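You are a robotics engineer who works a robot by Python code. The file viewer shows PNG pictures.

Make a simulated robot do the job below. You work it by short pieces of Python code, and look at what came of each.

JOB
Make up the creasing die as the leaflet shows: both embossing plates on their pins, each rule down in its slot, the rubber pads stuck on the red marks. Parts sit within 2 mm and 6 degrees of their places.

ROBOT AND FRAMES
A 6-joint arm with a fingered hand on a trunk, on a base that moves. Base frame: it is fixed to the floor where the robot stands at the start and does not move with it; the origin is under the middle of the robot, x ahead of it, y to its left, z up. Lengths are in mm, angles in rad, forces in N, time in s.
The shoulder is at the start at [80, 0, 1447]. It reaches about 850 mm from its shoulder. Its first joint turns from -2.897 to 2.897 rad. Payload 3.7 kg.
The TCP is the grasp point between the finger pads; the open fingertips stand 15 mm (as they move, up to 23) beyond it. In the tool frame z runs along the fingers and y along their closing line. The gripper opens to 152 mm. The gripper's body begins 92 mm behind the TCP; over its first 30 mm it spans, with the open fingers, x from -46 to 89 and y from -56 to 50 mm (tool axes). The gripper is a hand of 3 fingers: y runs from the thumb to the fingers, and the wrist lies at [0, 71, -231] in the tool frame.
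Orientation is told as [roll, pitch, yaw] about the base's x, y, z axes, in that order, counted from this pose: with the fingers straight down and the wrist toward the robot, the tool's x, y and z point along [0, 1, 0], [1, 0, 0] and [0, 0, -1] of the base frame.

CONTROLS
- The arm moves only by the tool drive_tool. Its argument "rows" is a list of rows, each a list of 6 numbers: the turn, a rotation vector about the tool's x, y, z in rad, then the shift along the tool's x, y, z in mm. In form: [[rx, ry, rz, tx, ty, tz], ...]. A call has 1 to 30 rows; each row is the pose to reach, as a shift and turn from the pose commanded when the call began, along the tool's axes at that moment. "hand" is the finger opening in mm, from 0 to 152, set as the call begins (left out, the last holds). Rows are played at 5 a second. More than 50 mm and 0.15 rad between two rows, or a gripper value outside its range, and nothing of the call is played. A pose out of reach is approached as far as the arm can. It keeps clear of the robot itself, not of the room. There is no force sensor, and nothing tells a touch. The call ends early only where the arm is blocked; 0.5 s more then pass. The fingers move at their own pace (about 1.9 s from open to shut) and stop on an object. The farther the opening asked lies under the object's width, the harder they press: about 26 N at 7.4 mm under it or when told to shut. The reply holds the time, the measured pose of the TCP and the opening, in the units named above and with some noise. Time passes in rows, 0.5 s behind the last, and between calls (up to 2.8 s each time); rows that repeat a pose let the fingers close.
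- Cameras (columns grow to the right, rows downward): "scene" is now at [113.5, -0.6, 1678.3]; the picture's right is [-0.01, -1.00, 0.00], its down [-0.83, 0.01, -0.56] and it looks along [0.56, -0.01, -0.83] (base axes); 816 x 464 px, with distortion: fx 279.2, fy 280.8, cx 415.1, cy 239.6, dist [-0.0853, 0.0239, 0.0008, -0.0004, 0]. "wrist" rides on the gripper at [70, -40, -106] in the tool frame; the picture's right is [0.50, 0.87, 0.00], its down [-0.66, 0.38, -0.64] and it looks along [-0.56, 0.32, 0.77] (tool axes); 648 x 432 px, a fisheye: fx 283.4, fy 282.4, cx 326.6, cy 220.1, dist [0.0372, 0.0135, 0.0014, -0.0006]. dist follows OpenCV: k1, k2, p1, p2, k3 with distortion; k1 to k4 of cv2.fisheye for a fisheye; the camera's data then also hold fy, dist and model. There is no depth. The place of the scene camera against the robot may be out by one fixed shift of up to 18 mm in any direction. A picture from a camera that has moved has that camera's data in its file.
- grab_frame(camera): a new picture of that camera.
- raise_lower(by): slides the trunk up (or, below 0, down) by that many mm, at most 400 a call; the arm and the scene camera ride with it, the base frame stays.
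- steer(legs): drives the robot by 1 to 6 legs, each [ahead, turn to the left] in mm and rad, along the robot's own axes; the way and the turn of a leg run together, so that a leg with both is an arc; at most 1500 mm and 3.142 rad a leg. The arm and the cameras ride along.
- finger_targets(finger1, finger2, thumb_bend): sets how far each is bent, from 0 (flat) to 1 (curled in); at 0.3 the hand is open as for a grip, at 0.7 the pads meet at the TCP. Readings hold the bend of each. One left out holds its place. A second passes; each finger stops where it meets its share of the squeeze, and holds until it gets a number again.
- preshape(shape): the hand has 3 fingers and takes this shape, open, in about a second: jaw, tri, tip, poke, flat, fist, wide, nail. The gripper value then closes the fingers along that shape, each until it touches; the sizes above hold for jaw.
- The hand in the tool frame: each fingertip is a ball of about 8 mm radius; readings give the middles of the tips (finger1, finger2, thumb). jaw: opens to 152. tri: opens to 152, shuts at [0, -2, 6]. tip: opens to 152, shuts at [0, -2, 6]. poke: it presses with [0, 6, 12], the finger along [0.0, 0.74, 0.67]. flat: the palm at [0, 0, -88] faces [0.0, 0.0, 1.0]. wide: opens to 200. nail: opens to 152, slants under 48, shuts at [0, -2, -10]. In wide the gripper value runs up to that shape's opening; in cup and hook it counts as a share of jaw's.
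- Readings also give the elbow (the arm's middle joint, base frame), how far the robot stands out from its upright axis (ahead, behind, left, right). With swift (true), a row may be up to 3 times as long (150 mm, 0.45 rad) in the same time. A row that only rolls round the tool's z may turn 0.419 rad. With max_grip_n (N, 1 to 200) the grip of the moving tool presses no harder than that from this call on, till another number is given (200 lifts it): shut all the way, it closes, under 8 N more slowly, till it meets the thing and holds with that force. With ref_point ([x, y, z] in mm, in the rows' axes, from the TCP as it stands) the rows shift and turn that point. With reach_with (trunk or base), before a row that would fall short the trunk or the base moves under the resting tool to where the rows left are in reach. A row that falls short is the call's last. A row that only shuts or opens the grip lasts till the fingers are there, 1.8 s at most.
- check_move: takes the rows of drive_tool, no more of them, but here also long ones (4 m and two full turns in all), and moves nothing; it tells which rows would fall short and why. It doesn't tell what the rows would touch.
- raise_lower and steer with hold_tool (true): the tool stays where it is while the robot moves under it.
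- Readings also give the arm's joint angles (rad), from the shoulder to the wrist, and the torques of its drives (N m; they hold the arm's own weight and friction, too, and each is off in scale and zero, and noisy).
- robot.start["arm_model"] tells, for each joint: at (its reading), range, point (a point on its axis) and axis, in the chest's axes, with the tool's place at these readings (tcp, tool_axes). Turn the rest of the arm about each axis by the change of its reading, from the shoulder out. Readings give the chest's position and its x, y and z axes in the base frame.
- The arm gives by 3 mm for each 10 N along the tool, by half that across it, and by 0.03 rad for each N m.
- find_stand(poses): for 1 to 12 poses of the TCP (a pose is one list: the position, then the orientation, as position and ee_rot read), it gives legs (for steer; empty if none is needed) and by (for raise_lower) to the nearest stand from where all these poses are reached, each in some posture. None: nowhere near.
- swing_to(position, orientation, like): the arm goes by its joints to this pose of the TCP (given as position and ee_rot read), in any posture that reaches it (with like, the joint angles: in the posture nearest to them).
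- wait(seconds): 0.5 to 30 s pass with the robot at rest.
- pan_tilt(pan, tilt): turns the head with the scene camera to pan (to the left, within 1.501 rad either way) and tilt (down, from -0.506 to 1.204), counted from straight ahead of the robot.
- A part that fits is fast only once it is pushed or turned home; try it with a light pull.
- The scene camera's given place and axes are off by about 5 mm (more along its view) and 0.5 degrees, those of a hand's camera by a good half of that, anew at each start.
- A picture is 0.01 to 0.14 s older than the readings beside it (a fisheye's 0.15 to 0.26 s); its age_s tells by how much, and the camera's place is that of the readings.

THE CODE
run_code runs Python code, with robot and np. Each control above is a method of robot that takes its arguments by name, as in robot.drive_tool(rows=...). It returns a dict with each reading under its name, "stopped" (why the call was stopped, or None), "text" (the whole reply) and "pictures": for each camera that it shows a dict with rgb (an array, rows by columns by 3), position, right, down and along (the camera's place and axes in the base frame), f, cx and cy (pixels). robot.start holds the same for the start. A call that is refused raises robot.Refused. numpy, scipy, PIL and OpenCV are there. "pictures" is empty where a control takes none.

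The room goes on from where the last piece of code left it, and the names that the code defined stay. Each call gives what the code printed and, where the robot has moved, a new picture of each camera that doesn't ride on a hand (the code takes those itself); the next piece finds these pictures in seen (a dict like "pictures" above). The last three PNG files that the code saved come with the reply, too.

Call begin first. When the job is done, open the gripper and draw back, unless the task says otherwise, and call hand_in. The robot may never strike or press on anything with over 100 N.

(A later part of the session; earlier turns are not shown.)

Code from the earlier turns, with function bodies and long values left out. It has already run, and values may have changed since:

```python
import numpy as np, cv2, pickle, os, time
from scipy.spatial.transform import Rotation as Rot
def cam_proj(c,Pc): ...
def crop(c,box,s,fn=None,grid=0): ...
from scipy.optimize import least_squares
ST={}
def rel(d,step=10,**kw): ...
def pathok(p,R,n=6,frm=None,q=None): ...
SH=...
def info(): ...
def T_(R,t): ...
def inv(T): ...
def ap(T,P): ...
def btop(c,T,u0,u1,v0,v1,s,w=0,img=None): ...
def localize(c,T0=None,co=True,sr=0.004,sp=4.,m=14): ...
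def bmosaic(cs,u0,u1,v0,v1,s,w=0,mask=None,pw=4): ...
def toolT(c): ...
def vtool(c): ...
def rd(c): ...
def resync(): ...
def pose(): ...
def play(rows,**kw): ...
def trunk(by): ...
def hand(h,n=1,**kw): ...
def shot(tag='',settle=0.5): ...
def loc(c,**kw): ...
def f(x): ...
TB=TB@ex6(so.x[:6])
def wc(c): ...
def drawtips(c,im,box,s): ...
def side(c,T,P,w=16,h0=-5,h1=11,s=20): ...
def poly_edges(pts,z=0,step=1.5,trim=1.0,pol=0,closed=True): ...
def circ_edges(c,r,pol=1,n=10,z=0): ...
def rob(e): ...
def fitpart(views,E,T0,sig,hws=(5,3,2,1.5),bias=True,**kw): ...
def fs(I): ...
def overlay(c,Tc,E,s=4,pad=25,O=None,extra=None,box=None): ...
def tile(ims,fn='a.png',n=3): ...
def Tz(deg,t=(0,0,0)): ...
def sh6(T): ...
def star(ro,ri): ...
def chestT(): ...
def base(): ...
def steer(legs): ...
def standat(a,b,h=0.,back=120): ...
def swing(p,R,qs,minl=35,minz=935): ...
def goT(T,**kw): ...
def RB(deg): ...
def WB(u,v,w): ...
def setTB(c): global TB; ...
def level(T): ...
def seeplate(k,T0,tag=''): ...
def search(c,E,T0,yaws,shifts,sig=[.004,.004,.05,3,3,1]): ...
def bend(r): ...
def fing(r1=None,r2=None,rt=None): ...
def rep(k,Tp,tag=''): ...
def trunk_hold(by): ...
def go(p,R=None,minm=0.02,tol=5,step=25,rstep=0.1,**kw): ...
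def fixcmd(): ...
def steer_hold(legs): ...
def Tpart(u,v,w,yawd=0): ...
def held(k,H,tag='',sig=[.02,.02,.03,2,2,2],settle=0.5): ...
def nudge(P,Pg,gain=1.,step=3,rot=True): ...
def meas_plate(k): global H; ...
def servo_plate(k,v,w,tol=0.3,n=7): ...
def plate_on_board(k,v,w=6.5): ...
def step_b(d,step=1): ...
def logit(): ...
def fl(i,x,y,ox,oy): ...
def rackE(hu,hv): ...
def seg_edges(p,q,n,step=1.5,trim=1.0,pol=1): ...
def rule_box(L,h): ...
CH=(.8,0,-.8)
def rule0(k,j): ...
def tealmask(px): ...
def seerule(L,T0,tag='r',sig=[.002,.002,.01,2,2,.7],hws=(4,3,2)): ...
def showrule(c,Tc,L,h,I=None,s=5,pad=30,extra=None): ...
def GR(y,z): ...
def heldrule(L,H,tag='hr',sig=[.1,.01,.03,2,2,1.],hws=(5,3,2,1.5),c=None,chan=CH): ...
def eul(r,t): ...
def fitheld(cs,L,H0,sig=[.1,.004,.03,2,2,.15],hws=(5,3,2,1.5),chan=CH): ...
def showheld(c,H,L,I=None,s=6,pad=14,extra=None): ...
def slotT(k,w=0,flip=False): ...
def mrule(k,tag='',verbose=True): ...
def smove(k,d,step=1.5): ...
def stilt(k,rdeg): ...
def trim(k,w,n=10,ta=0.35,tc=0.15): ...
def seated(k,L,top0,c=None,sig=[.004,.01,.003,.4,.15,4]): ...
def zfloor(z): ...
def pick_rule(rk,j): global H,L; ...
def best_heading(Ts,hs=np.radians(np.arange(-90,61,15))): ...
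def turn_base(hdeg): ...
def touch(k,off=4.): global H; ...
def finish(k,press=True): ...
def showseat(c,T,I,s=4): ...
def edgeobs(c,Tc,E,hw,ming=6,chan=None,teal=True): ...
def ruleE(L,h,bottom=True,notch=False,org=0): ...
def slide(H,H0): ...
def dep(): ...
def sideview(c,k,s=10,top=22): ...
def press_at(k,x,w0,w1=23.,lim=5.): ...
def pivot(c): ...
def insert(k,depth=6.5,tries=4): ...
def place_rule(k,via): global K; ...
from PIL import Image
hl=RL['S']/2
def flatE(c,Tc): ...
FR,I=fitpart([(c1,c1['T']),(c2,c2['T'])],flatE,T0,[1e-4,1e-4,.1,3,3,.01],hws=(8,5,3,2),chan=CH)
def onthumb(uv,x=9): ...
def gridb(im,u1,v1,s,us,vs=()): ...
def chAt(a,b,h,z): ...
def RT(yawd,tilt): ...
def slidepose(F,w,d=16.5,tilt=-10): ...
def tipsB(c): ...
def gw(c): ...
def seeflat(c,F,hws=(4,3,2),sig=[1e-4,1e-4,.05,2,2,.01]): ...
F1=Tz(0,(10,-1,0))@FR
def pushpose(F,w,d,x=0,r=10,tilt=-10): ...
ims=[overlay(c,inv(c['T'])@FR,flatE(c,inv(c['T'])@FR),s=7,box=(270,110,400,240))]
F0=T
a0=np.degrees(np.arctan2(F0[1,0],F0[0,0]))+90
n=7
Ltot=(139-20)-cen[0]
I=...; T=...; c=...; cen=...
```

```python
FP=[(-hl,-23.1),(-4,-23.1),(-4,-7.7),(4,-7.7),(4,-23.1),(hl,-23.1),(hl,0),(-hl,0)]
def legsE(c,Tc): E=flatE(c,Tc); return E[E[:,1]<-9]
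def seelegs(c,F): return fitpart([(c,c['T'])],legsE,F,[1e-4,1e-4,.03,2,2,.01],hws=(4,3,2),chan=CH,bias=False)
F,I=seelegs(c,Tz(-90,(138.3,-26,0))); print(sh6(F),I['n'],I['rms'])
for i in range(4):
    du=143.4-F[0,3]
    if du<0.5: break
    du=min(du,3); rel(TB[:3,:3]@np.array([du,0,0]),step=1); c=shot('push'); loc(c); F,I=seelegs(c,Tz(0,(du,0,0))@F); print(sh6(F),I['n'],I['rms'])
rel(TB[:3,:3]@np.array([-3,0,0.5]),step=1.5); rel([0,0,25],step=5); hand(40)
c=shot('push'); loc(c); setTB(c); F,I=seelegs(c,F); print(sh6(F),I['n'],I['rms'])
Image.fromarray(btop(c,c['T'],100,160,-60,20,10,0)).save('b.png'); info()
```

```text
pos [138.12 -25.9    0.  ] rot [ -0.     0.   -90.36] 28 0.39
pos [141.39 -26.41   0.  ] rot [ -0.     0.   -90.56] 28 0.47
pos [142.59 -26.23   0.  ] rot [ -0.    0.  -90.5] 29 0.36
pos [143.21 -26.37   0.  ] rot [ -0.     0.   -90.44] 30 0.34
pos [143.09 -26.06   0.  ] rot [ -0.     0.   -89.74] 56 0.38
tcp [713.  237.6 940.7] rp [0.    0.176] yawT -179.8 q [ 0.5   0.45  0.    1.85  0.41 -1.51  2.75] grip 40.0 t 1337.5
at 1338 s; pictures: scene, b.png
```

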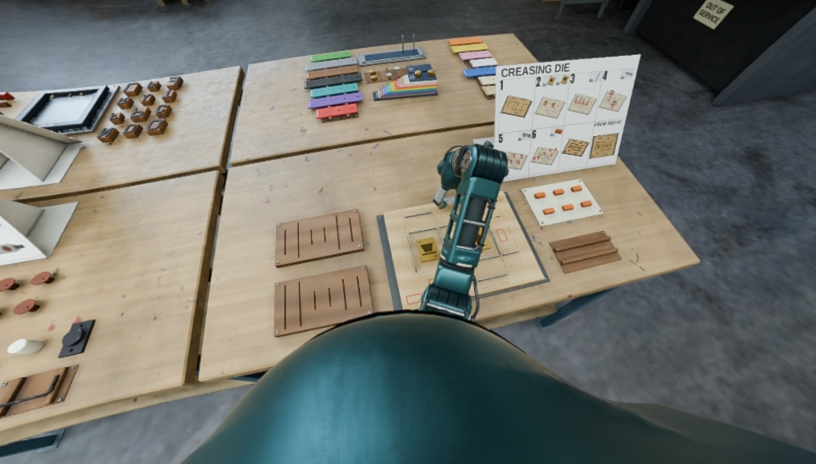

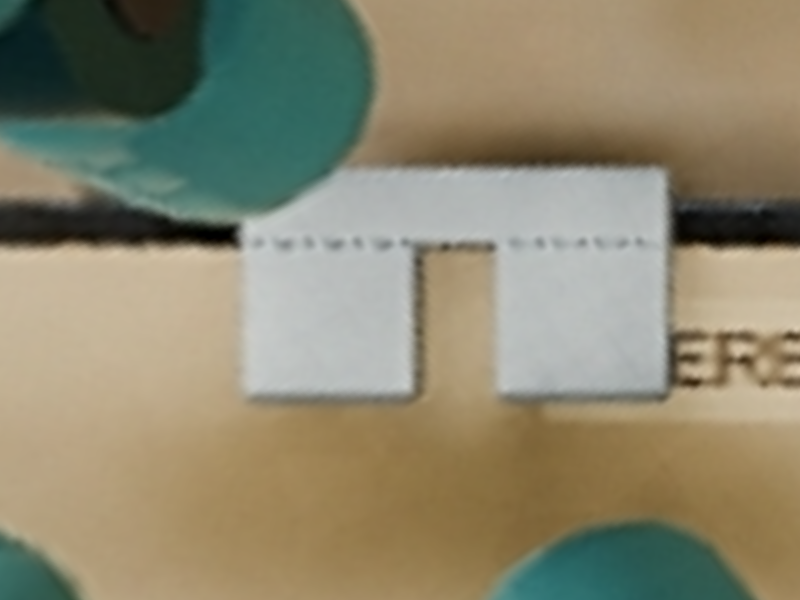

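```python
FE=F.copy(); VR=FE[1,3]
def thumbpose(x,z,r,tilt=35,v=None):
    R=RT(180,tilt); return T_(R,WB(135+x,VR if v is None else v,z)-R@np.array([0,-r,6]))
hand(38,max_grip_n=16)
goT(thumbpose(25,30,27,18),step=10)
trunk_hold(-60); fixcmd(); info()
T=thumbpose(24,-9,27); print(pathok(T[:3,3],T[:3,:3]))
goT(thumbpose(25,22,27),step=10); c=shot('thumb'); loc(c); print(c['fit'],tipsB(c),np.sqrt(np.diag(c['cov'])).round(4)); info()
print(sh6(inv(inv(TB)@c['cmd'])@vtool(c)))
crop(c,(0,0,648,432),2.5,'a.png')
```

```text
after trunk [ 0.  -0.4  0.9] 1238.0 [ 0.38  0.9   0.    1.33  0.16 -1.87  2.81]
tcp [731.6 237.3 943.6] rp [ 0.    -0.313] yawT 179.9 q [ 0.38  0.9   0.    1.32  0.16 -1.87  2.81] grip 38.4 t 1342.0
(np.True_, np.float64(0.15), np.float64(0.64), array([ 0.324,  1.127,  0.   ,  0.644,  0.03 , -1.687,  2.793]))
(155, 0.07, 0.0) [[127.7 -50.2  47. ]
 [128.1  -2.3  47.4]
 [161.1 -26.5  24.1]] [0.001 0.002 0.001 0.16  0.245 0.35 ]
tcp [736.8 237.3 942. ] rp [ 0.001 -0.609] yawT 179.9 q [ 0.32  1.16  0.    0.69  0.03 -1.77  2.8 ] grip 38.4 t 1343.4
pos [ 0.25 -0.27 -1.78] rot [ 0.07 -0.05  0.09]
at 1343 s; pictures: scene, a.png
```

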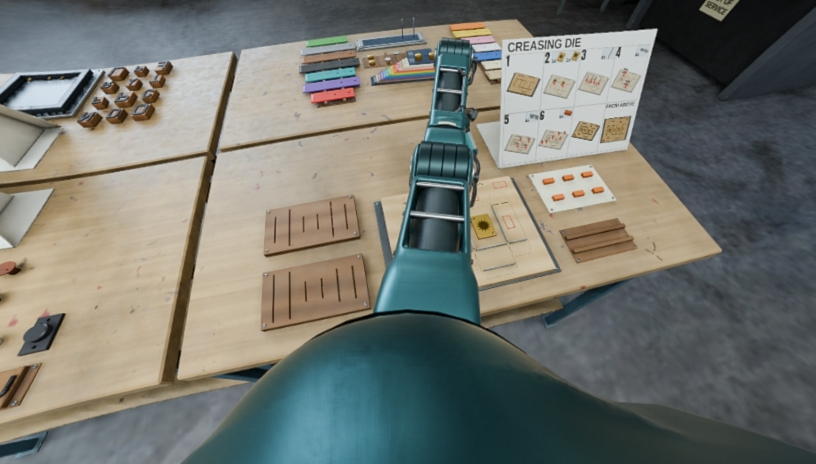

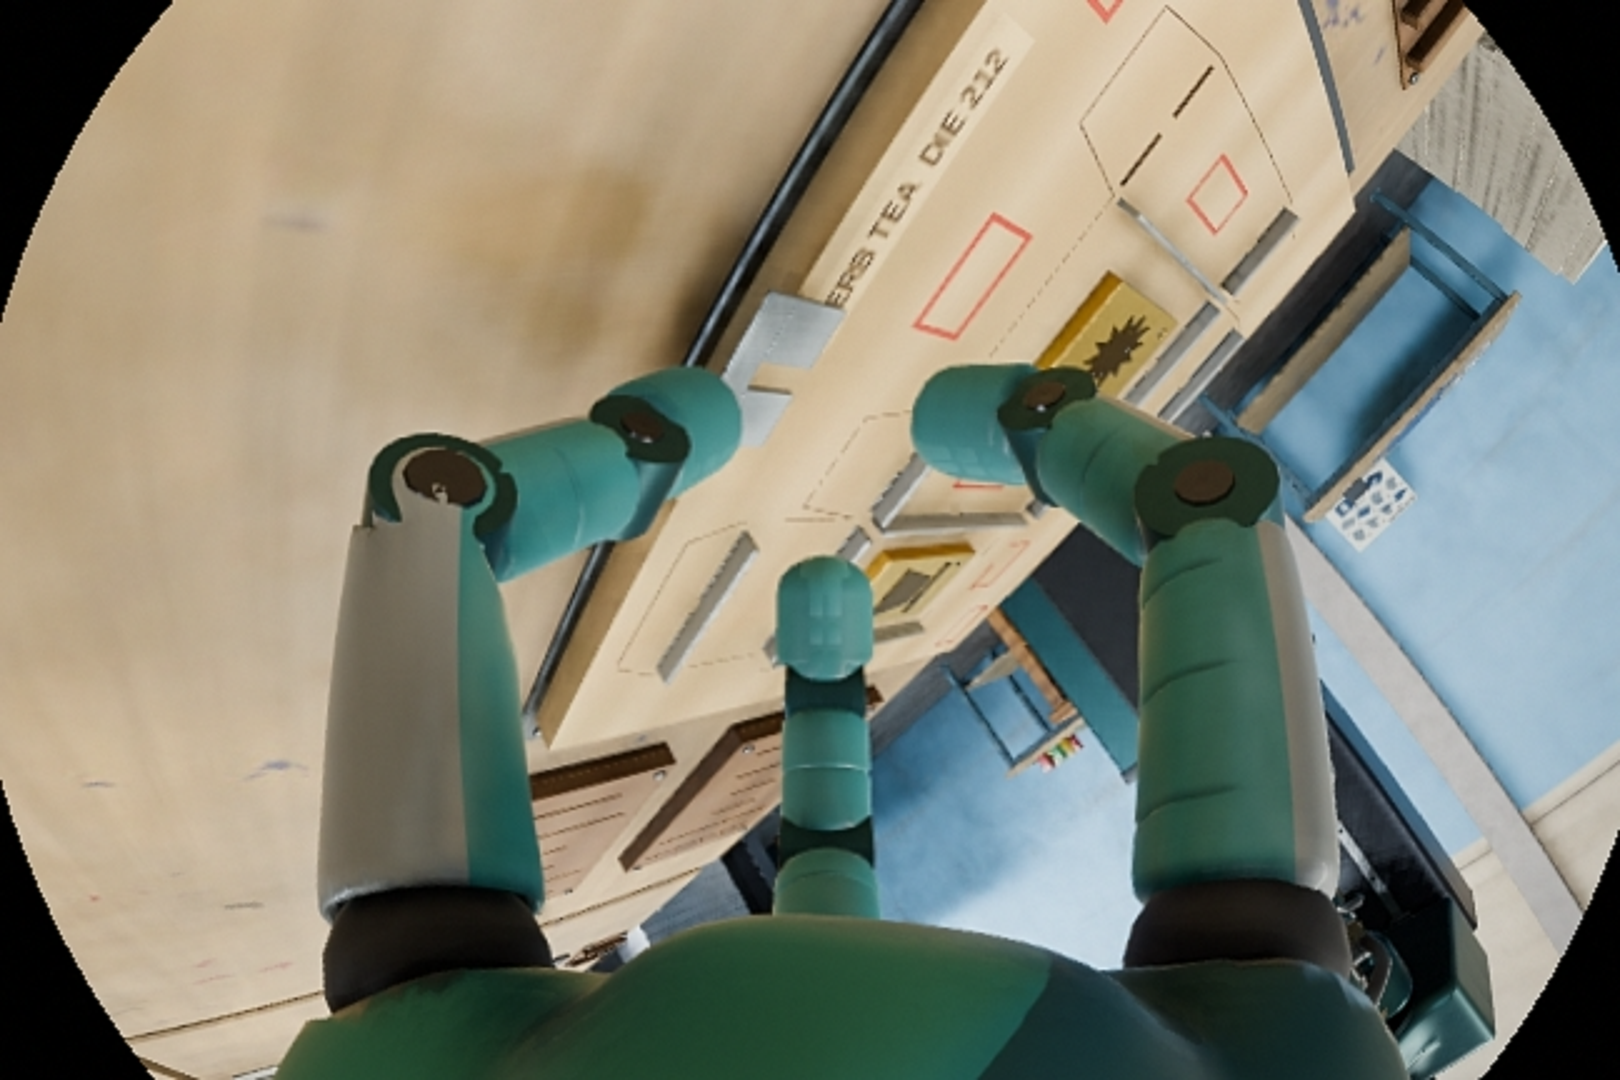

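```python
setTB(c)
def leanE(c,Tc):
    E=poly_edges(FP,z=2.0,step=1.5,trim=1.5,pol=0); cp=inv(Tc)[:3,3]
    face=((cp-E[:,:3])*E[:,6:9]).sum(1)>0
    E[face,2]=0
    return E
def tstep(x,z,r=27,tilt=35,step=1.5,show=True):
    goT(thumbpose(x,z,r,tilt),step=step); c=shot('thumb'); loc(c)
    g=ap(vtool(c),[0,-r,6])[0]; print('cmd',(x,z),'is',np.round(g-[135,0,0],2),c['fit'],np.array(c['st']['joint torques'])[[1,3]],c['st']['fingertips'][2])
    return c
def tv(c,F=None,s=6):
    F=FE if F is None else F; Tc=inv(c['T'])@F
    im=overlay(c,Tc,poly_edges(FP,z=2.0,step=3,trim=0),s=s,box=(250,110,390,230)).transpose(Image.ROTATE_180)
    return im.rotate(60,Image.BICUBIC)
ims=[]
for x,z,st in [(24,5,4),(24,-5,2),(23,-8.5,1.5),(18,-9,1.5)]:
    c=tstep(x,z,step=st); ims.append(tv(c))
    if z>-6: setTB(c)
tile(ims,'a.png',2)
```

```text
cmd (24, 5) is [ 23.86 -26.43   4.04] (154, 0.08, 0.0) [18.27  5.01] [0.2, -26.4, 5.5]
cmd (24, -5) is [ 23.16 -26.39  -3.88] (146, 0.06, 0.0) [18.3  4.8] [0.2, -26.4, 5.5]
cmd (23, -8.5) is [ 23.24 -25.66  -8.84] (143, 0.08, 0.0) [18.19  5.08] [0.2, -26.4, 5.5]
cmd (18, -9) is [ 18.12 -25.27  -9.87] (157, 0.09, 0.0) [18.36  4.69] [0.2, -26.4, 5.5]
at 1350 s; pictures: scene, a.png
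```

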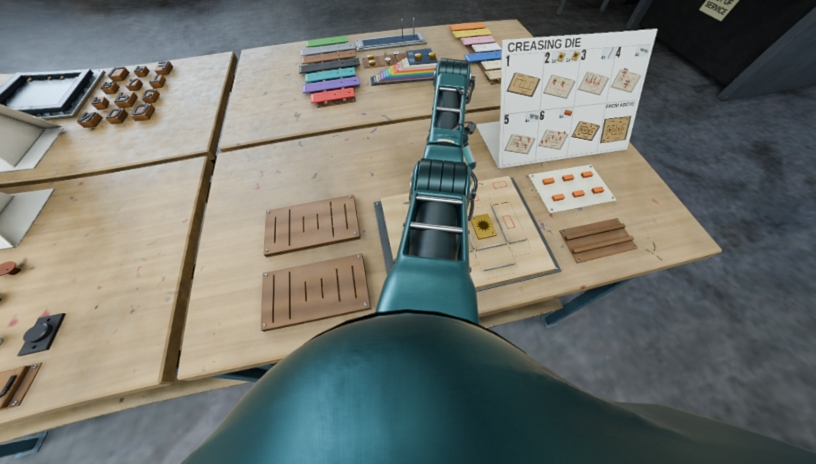

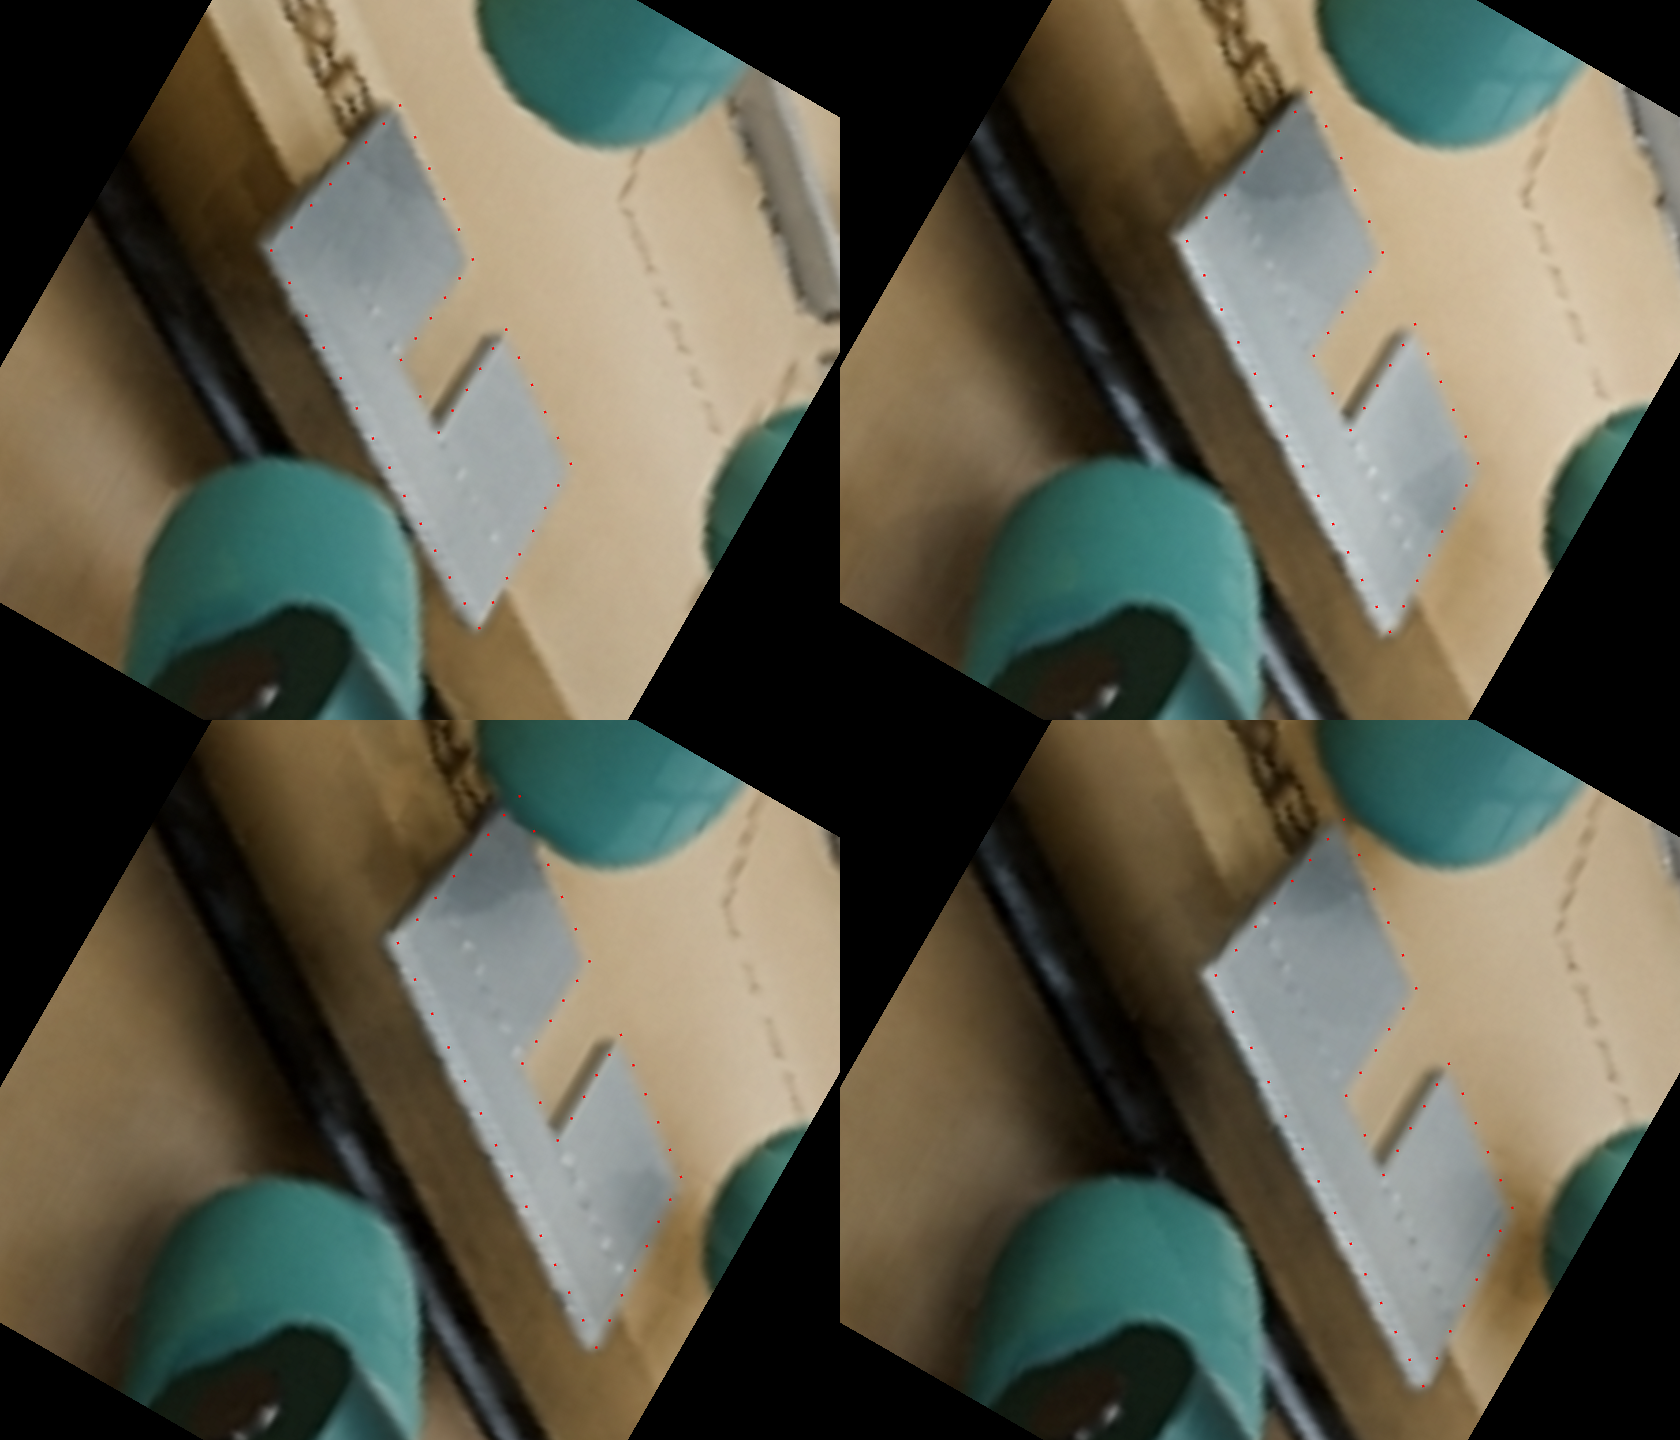

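```python
ims=[]
def fitlean(c,F):
    T,I=fitpart([(c,c['T'])],leanE,F@Tz(0,(0,-23.1,0))@inv(Tz(0,(0,-23.1,0))),[.1,.01,.04,2,2,2],hws=(4,3,2),bias=False); return T,I
def tv(c,F=None,s=6):
    F=FE if F is None else F; Tc=inv(c['T'])@F
    return overlay(c,Tc,poly_edges(FP,z=2.0,step=3,trim=0),s=s,box=(250,110,390,230)).transpose(Image.ROTATE_180).transpose(Image.ROTATE_90)
for x,z in [(15,-8.5),(13,-8.3),(11.5,-7.8),(11,-6)]:
    c=tstep(x,z,step=1); ims.append(tv(c))
tile(ims,'a.png',2)
```

```text
cmd (15, -8.5) is [ 15.89 -25.56  -9.83] (162, 0.08, 0.0) [18.17  4.73] [0.2, -26.4, 5.5]
cmd (13, -8.3) is [ 13.49 -25.06  -9.21] (160, 0.07, 0.0) [18.47  4.72] [0.2, -26.4, 5.5]
cmd (11.5, -7.8) is [ 12.46 -25.93  -9.27] (162, 0.08, 0.0) [18.35  4.75] [0.2, -26.4, 5.5]
cmd (11, -6) is [ 11.52 -25.79  -7.57] (164, 0.06, 0.0) [18.3   4.74] [0.2, -26.4, 5.5]
at 1355 s; pictures: scene, a.png
```

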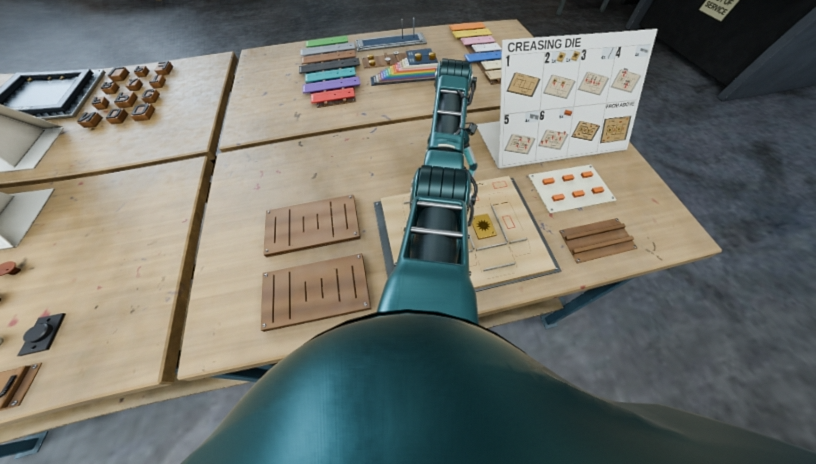

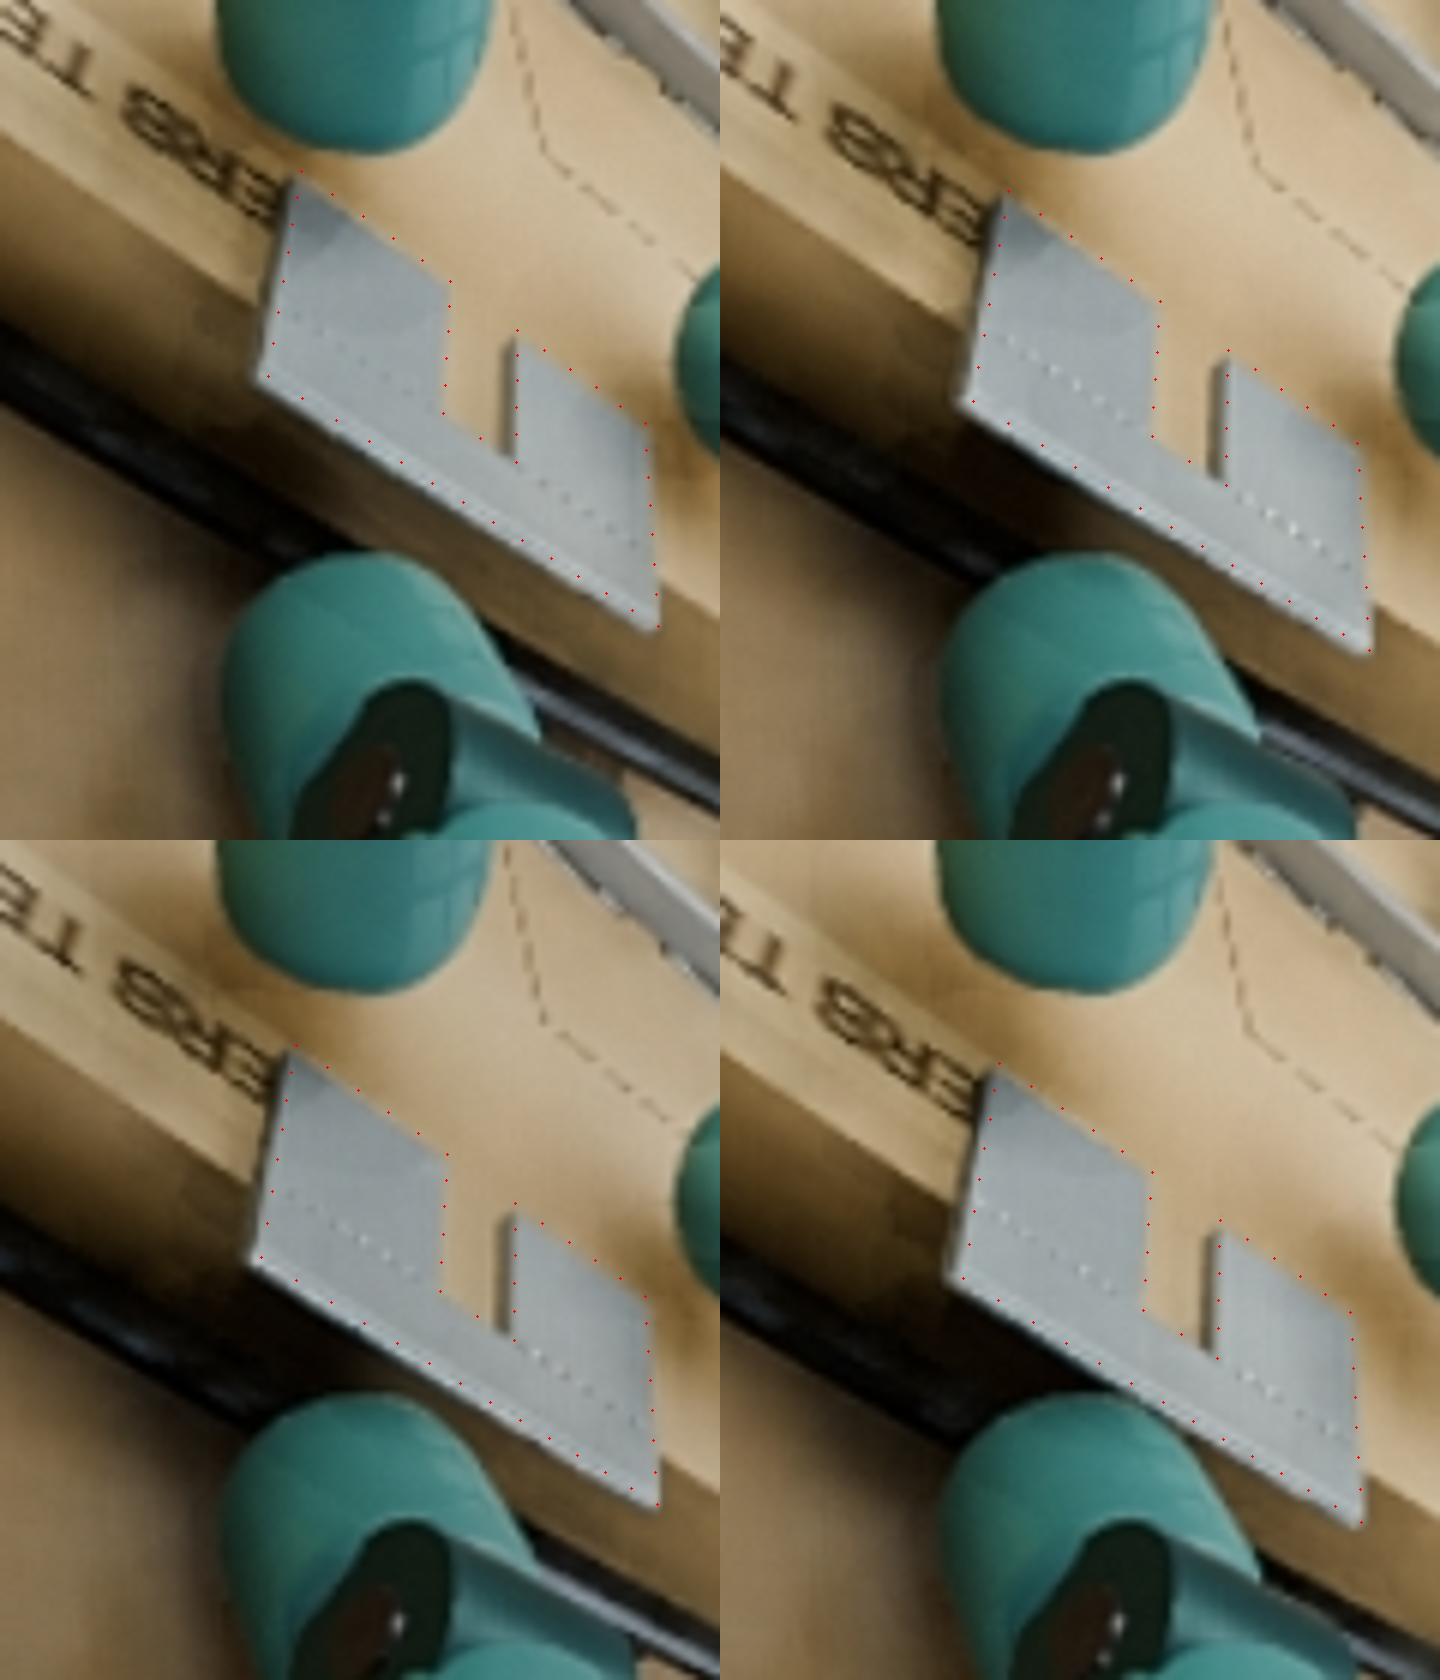

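```python
def leanF(xb,th,v=None): # bottom edge (lower face) at u=135+xb, lean angle th
    return Tz(-90,(135+xb,VR if v is None else v,0))@T_(Rot.from_rotvec([np.radians(th),0,0]).as_matrix(),[0,0,0])@Tz(0,(0,23.1,0))
def fitlean(c,xb,th):
    best=None; G=Tz(0,(0,23.1,0))
    def E(c,Tc): e=leanE(c,Tc@G); e[:,1]+=23.1; return e
    for dth in (0,-6,6):
        B=leanF(xb,0)@inv(G); Rm=T_(Rot.from_rotvec([np.radians(th+dth),0,0]).as_matrix(),[0,0,0])
        x=np.array([th+dth,0,0,0.])
        def mk(x): return B@Tz(x[3],(x[1],x[2],0))@T_(Rot.from_rotvec([np.radians(x[0]),0,0]).as_matrix(),[0,0,-0.4])
        for hw in (5,3,2):
            Tc=inv(c['T'])@mk(x); o=edgeobs(c,Tc,E(c,Tc),hw)
            if len(o['E'])<8: break
            f=lambda x:((cam_proj(c,ap(inv(c['T'])@mk(x),o['E'][:,:3]))-o['uv'])*o['n']).sum(1)
            x=least_squares(lambda x:np.r_[rob(f(x)/0.5),x[1:3]/3,x[3]/4],x).x
        else:
            e=f(x); sc=(np.abs(e)<0.7).sum()
            if best is None or sc>best[0]: best=(sc,x,len(e),mk(x)@G)
    sc,x,n,T=best
    return T,x[0],xb+x[2],'th %.1f xb %.1f side %.1f yaw %.1f inl %d/%d'%(x[0],xb+x[2],x[1],x[3],sc,n)
XB=FE[0,3]-135-23.1; TH=0.; ims=[]
for x,z in [(9.9,-6),(9.6,-4),(9.3,-1.5),(9.0,1)]:
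    c=tstep(x,z,step=1); g=ap(vtool(c),[0,-27,6])[0]
    T,TH,XB,s=fitlean(c,XB,max(0,np.degrees(np.arcsin((g[2]+7.6)/23)))); print('  ',s,'thumb in rule',ap(inv(T),g).round(1)); ims.append(tv(c,T))
tile(ims,'a.png',2)
```

```text
cmd (9.9, -6) is [ 10.36 -26.67  -6.84] (170, 0.07, 0.0) [18.18  4.85] [0.2, -26.4, 5.5]
   th 4.2 xb -15.8 side 0.3 yaw -1.2 inl 65/88 thumb in rule [[-0.3  2.5 -8.3]]
cmd (9.6, -4) is [ 10.75 -25.92  -4.78] (162, 0.07, 0.0) [17.99  4.73] [0.2, -26.4, 5.5]
   th 7.8 xb -16.2 side 0.2 yaw -0.3 inl 68/88 thumb in rule [[-0.5  3.  -8. ]]
cmd (9.3, -1.5) is [ 10.08 -25.87  -2.91] (167, 0.07, 0.0) [18.34  5.16] [0.2, -26.4, 5.5]
   th 11.9 xb -17.0 side -0.0 yaw -0.0 inl 68/86 thumb in rule [[-0.2  2.9 -8. ]]
cmd (9.0, 1) is [  9.99 -25.02   0.26] (171, 0.07, 0.0) [18.05  4.89] [0.2, -26.4, 5.5]
   th 16.6 xb -18.2 side -0.3 yaw 1.2 inl 60/83 thumb in rule [[-0.2  4.1 -7.4]]
at 1361 s; pictures: scene, a.png
```

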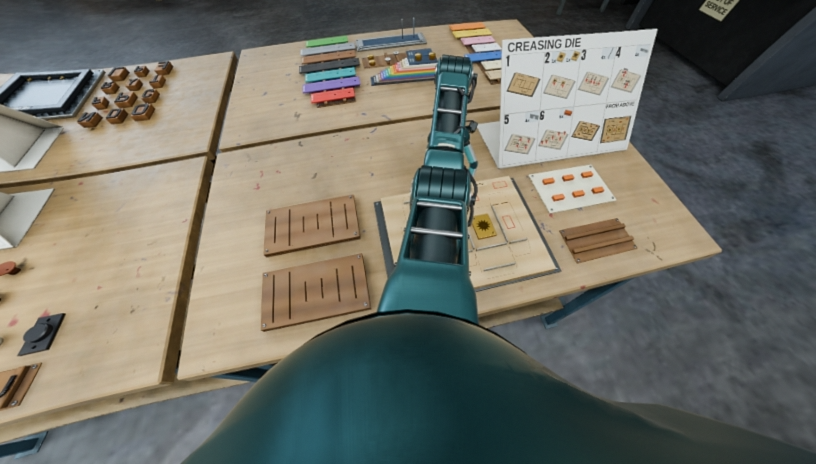

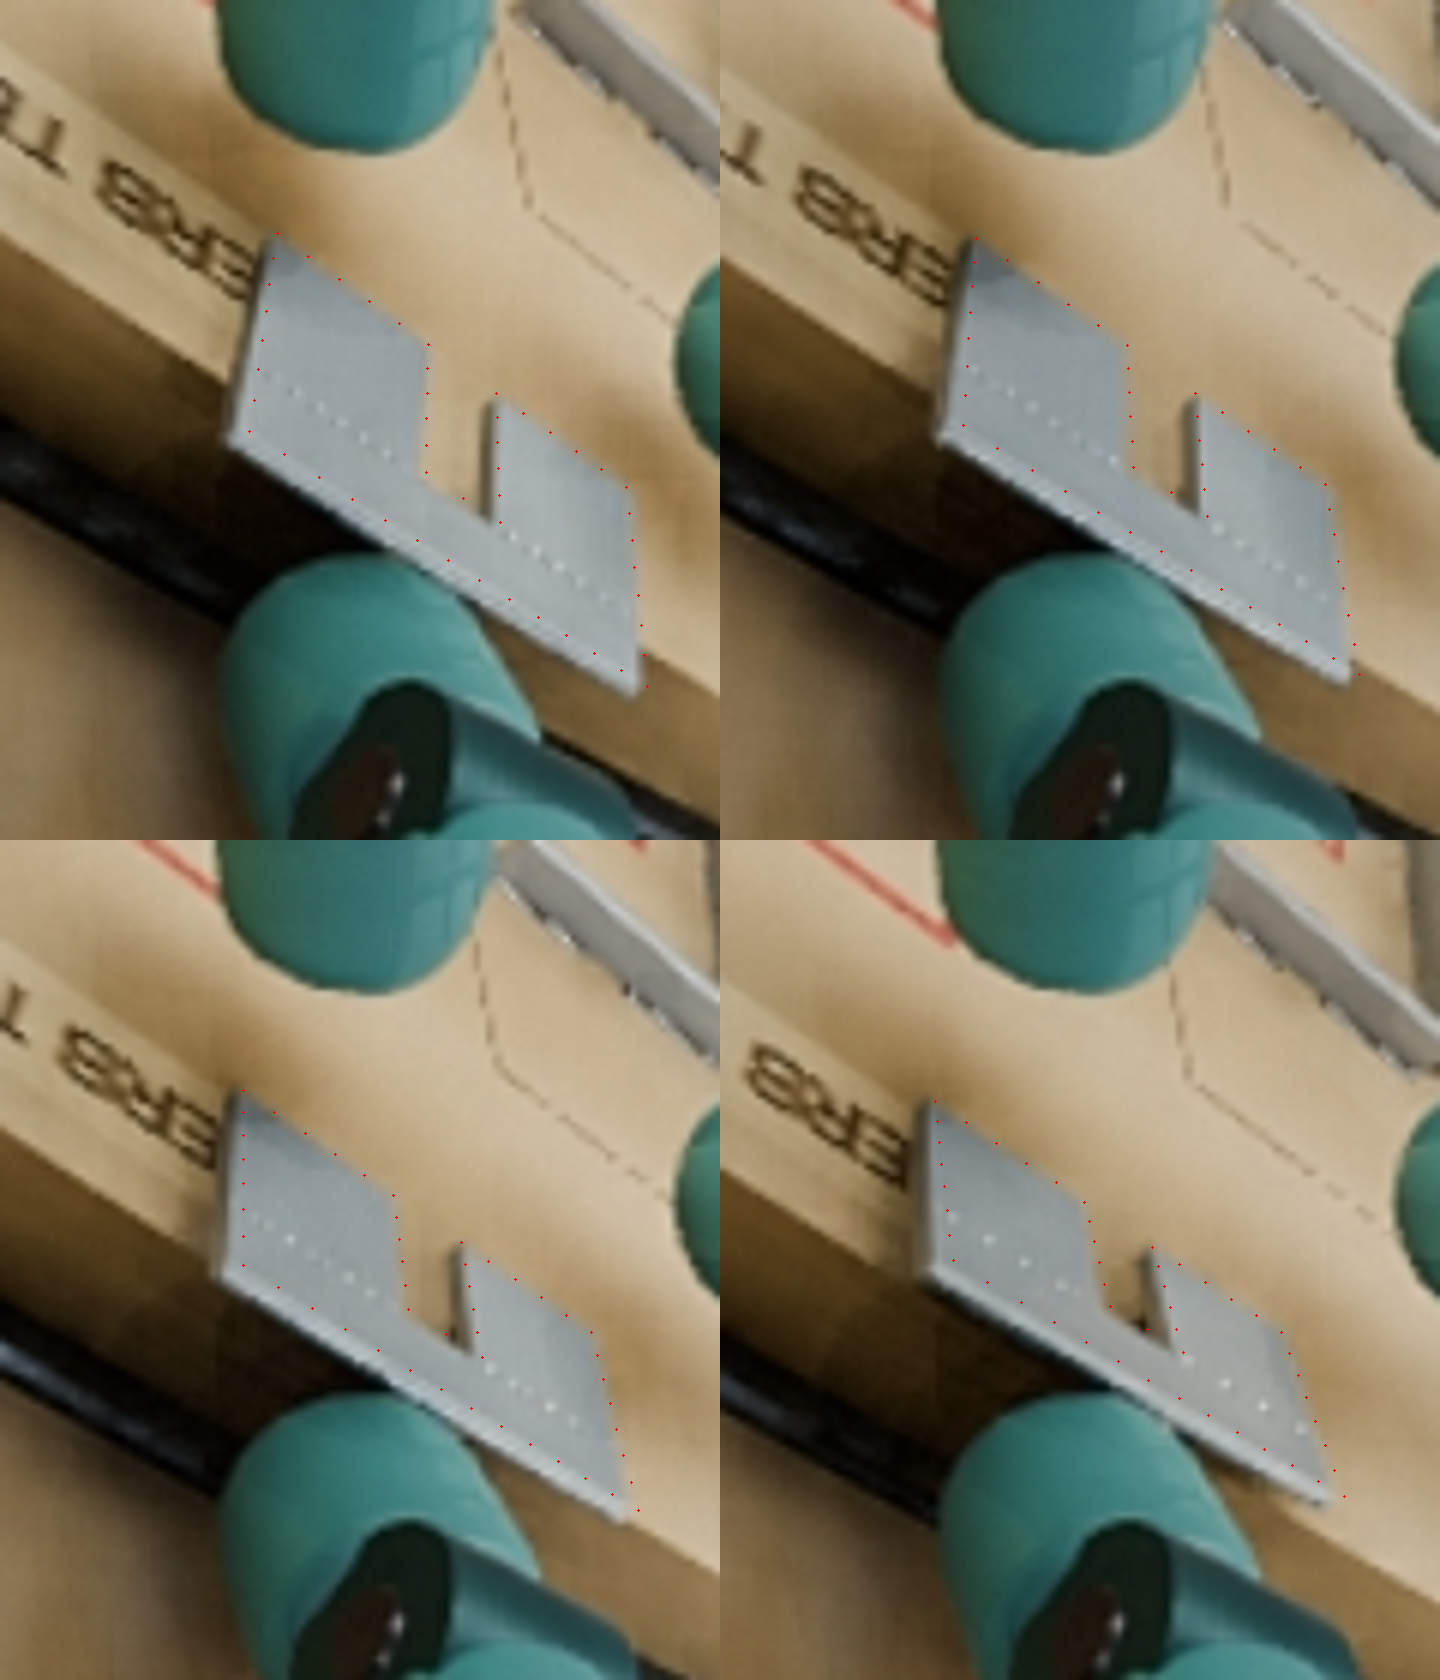

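```python
ims=[]
for i in range(2):
    c=shot('thumb'); loc(c); g=ap(vtool(c),[0,-27,6])[0]
    T,TH,XB,s=fitlean(c,XB,TH); print(ST['time'],(g-[135,0,0]).round(2),s,'thumb in rule',ap(inv(T),g).round(1)); ims.append(tv(c,T))
tile(ims,'a.png',2)
```

```text
1361.1 [  9.99 -25.04   0.34] th 16.5 xb -18.2 side -0.3 yaw 1.3 inl 60/83 thumb in rule [[-0.1  4.1 -7.3]]
1361.6 [  9.99 -25.03   0.33] th 16.5 xb -18.1 side -0.3 yaw 1.1 inl 59/82 thumb in rule [[-0.2  4.1 -7.3]]
at 1362 s; pictures: scene, a.png
```

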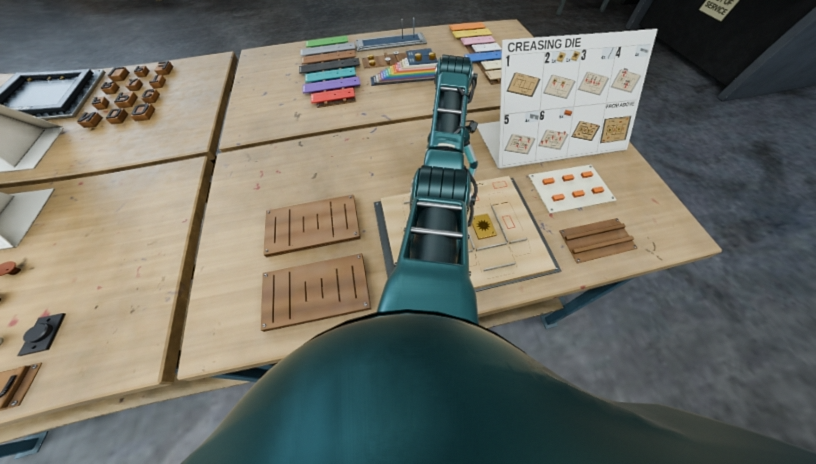

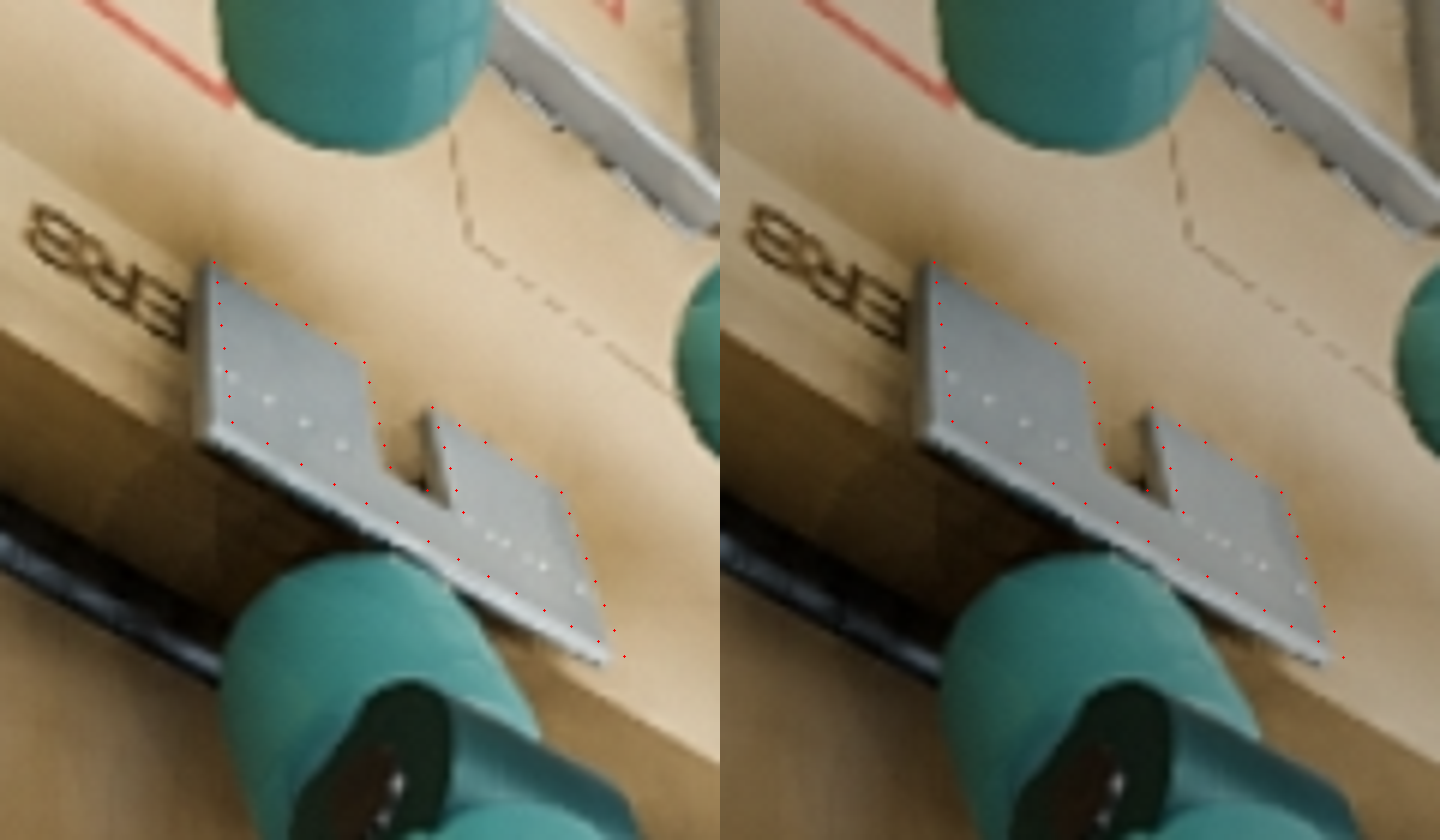

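```python
c=tstep(10.5,-4,step=1); c=tstep(13,-7.5,step=1); c=tstep(17,-7,step=1.5)
T,TH,XB,s=fitlean(c,XB,0); print(s); setTB(c)
ims=[tv(c,T)]
RP=14.
def pairpose(px,pz,al): 
    R=RT(180,al); return T_(R,WB(135+px,VR,pz)-R@np.array([0,RP/2,6]))
def geo(P,A):
    d=np.array(A,float)-P; return np.degrees(np.arctan2(-d[1],d[0])), np.hypot(*d)-RP/2
goT(thumbpose(22,2,27),step=2)
fing(12,12,38); print(ST['fingertips'])
goT(pairpose(-28,16,27),step=2,rstep=0.03); c=shot('x'); loc(c); setTB(c); print(tipsB(c)-[135,0,0]); ims.append(tv(c,T))
goT(pairpose(-28,11.5,25),step=1.5,rstep=0.03); c=shot('x'); loc(c); print(tipsB(c)-[135,0,0],c['st']['joint torques']); ims.append(tv(c,T))
goT(pairpose(-28,10,25),step=1.5,rstep=0.03); c=shot('x'); loc(c); print(tipsB(c)-[135,0,0],c['st']['joint torques']); ims.append(tv(c,T))
tile(ims,'a.png',2)
```

```text
cmd (10.5, -4) is [ 10.6  -25.37  -4.98] (159, 0.07, 0.0) [17.8   4.92] [0.2, -26.4, 5.5]
cmd (13, -7.5) is [ 14.01 -26.28  -7.9 ] (163, 0.08, 0.0) [17.57  5.04] [0.2, -26.4, 5.5]
cmd (17, -7) is [ 17.32 -25.69  -7.57] (157, 0.08, 0.0) [17.78  5.01] [0.2, -26.4, 5.5]
th 3.8 xb -20.8 side 0.2 yaw 0.0 inl 73/94
[[12.6, 6.6, 7.5], [-12.7, 7.8, 7.5], [-0.3, -39.2, 6.3]]
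[[-26.1 -38.5  15.7]
 [-26.8 -14.4  16.1]
 [ 14.5 -26.3  -5.4]]
[[-28.3 -37.5  11.8]
 [-28.9 -13.3  12.2]
 [ 13.1 -25.5  -8. ]] [-0.59, 17.09, 0.59, 4.62, -0.02, -0.02, -0.1]
[[-28.1 -37.6  10.8]
 [-28.7 -13.5  11.2]
 [ 13.2 -25.6  -9. ]] [-0.63, 16.2, 0.63, 4.54, 0.0, 0.08, -0.1]
at 1375 s; pictures: scene, a.png
```

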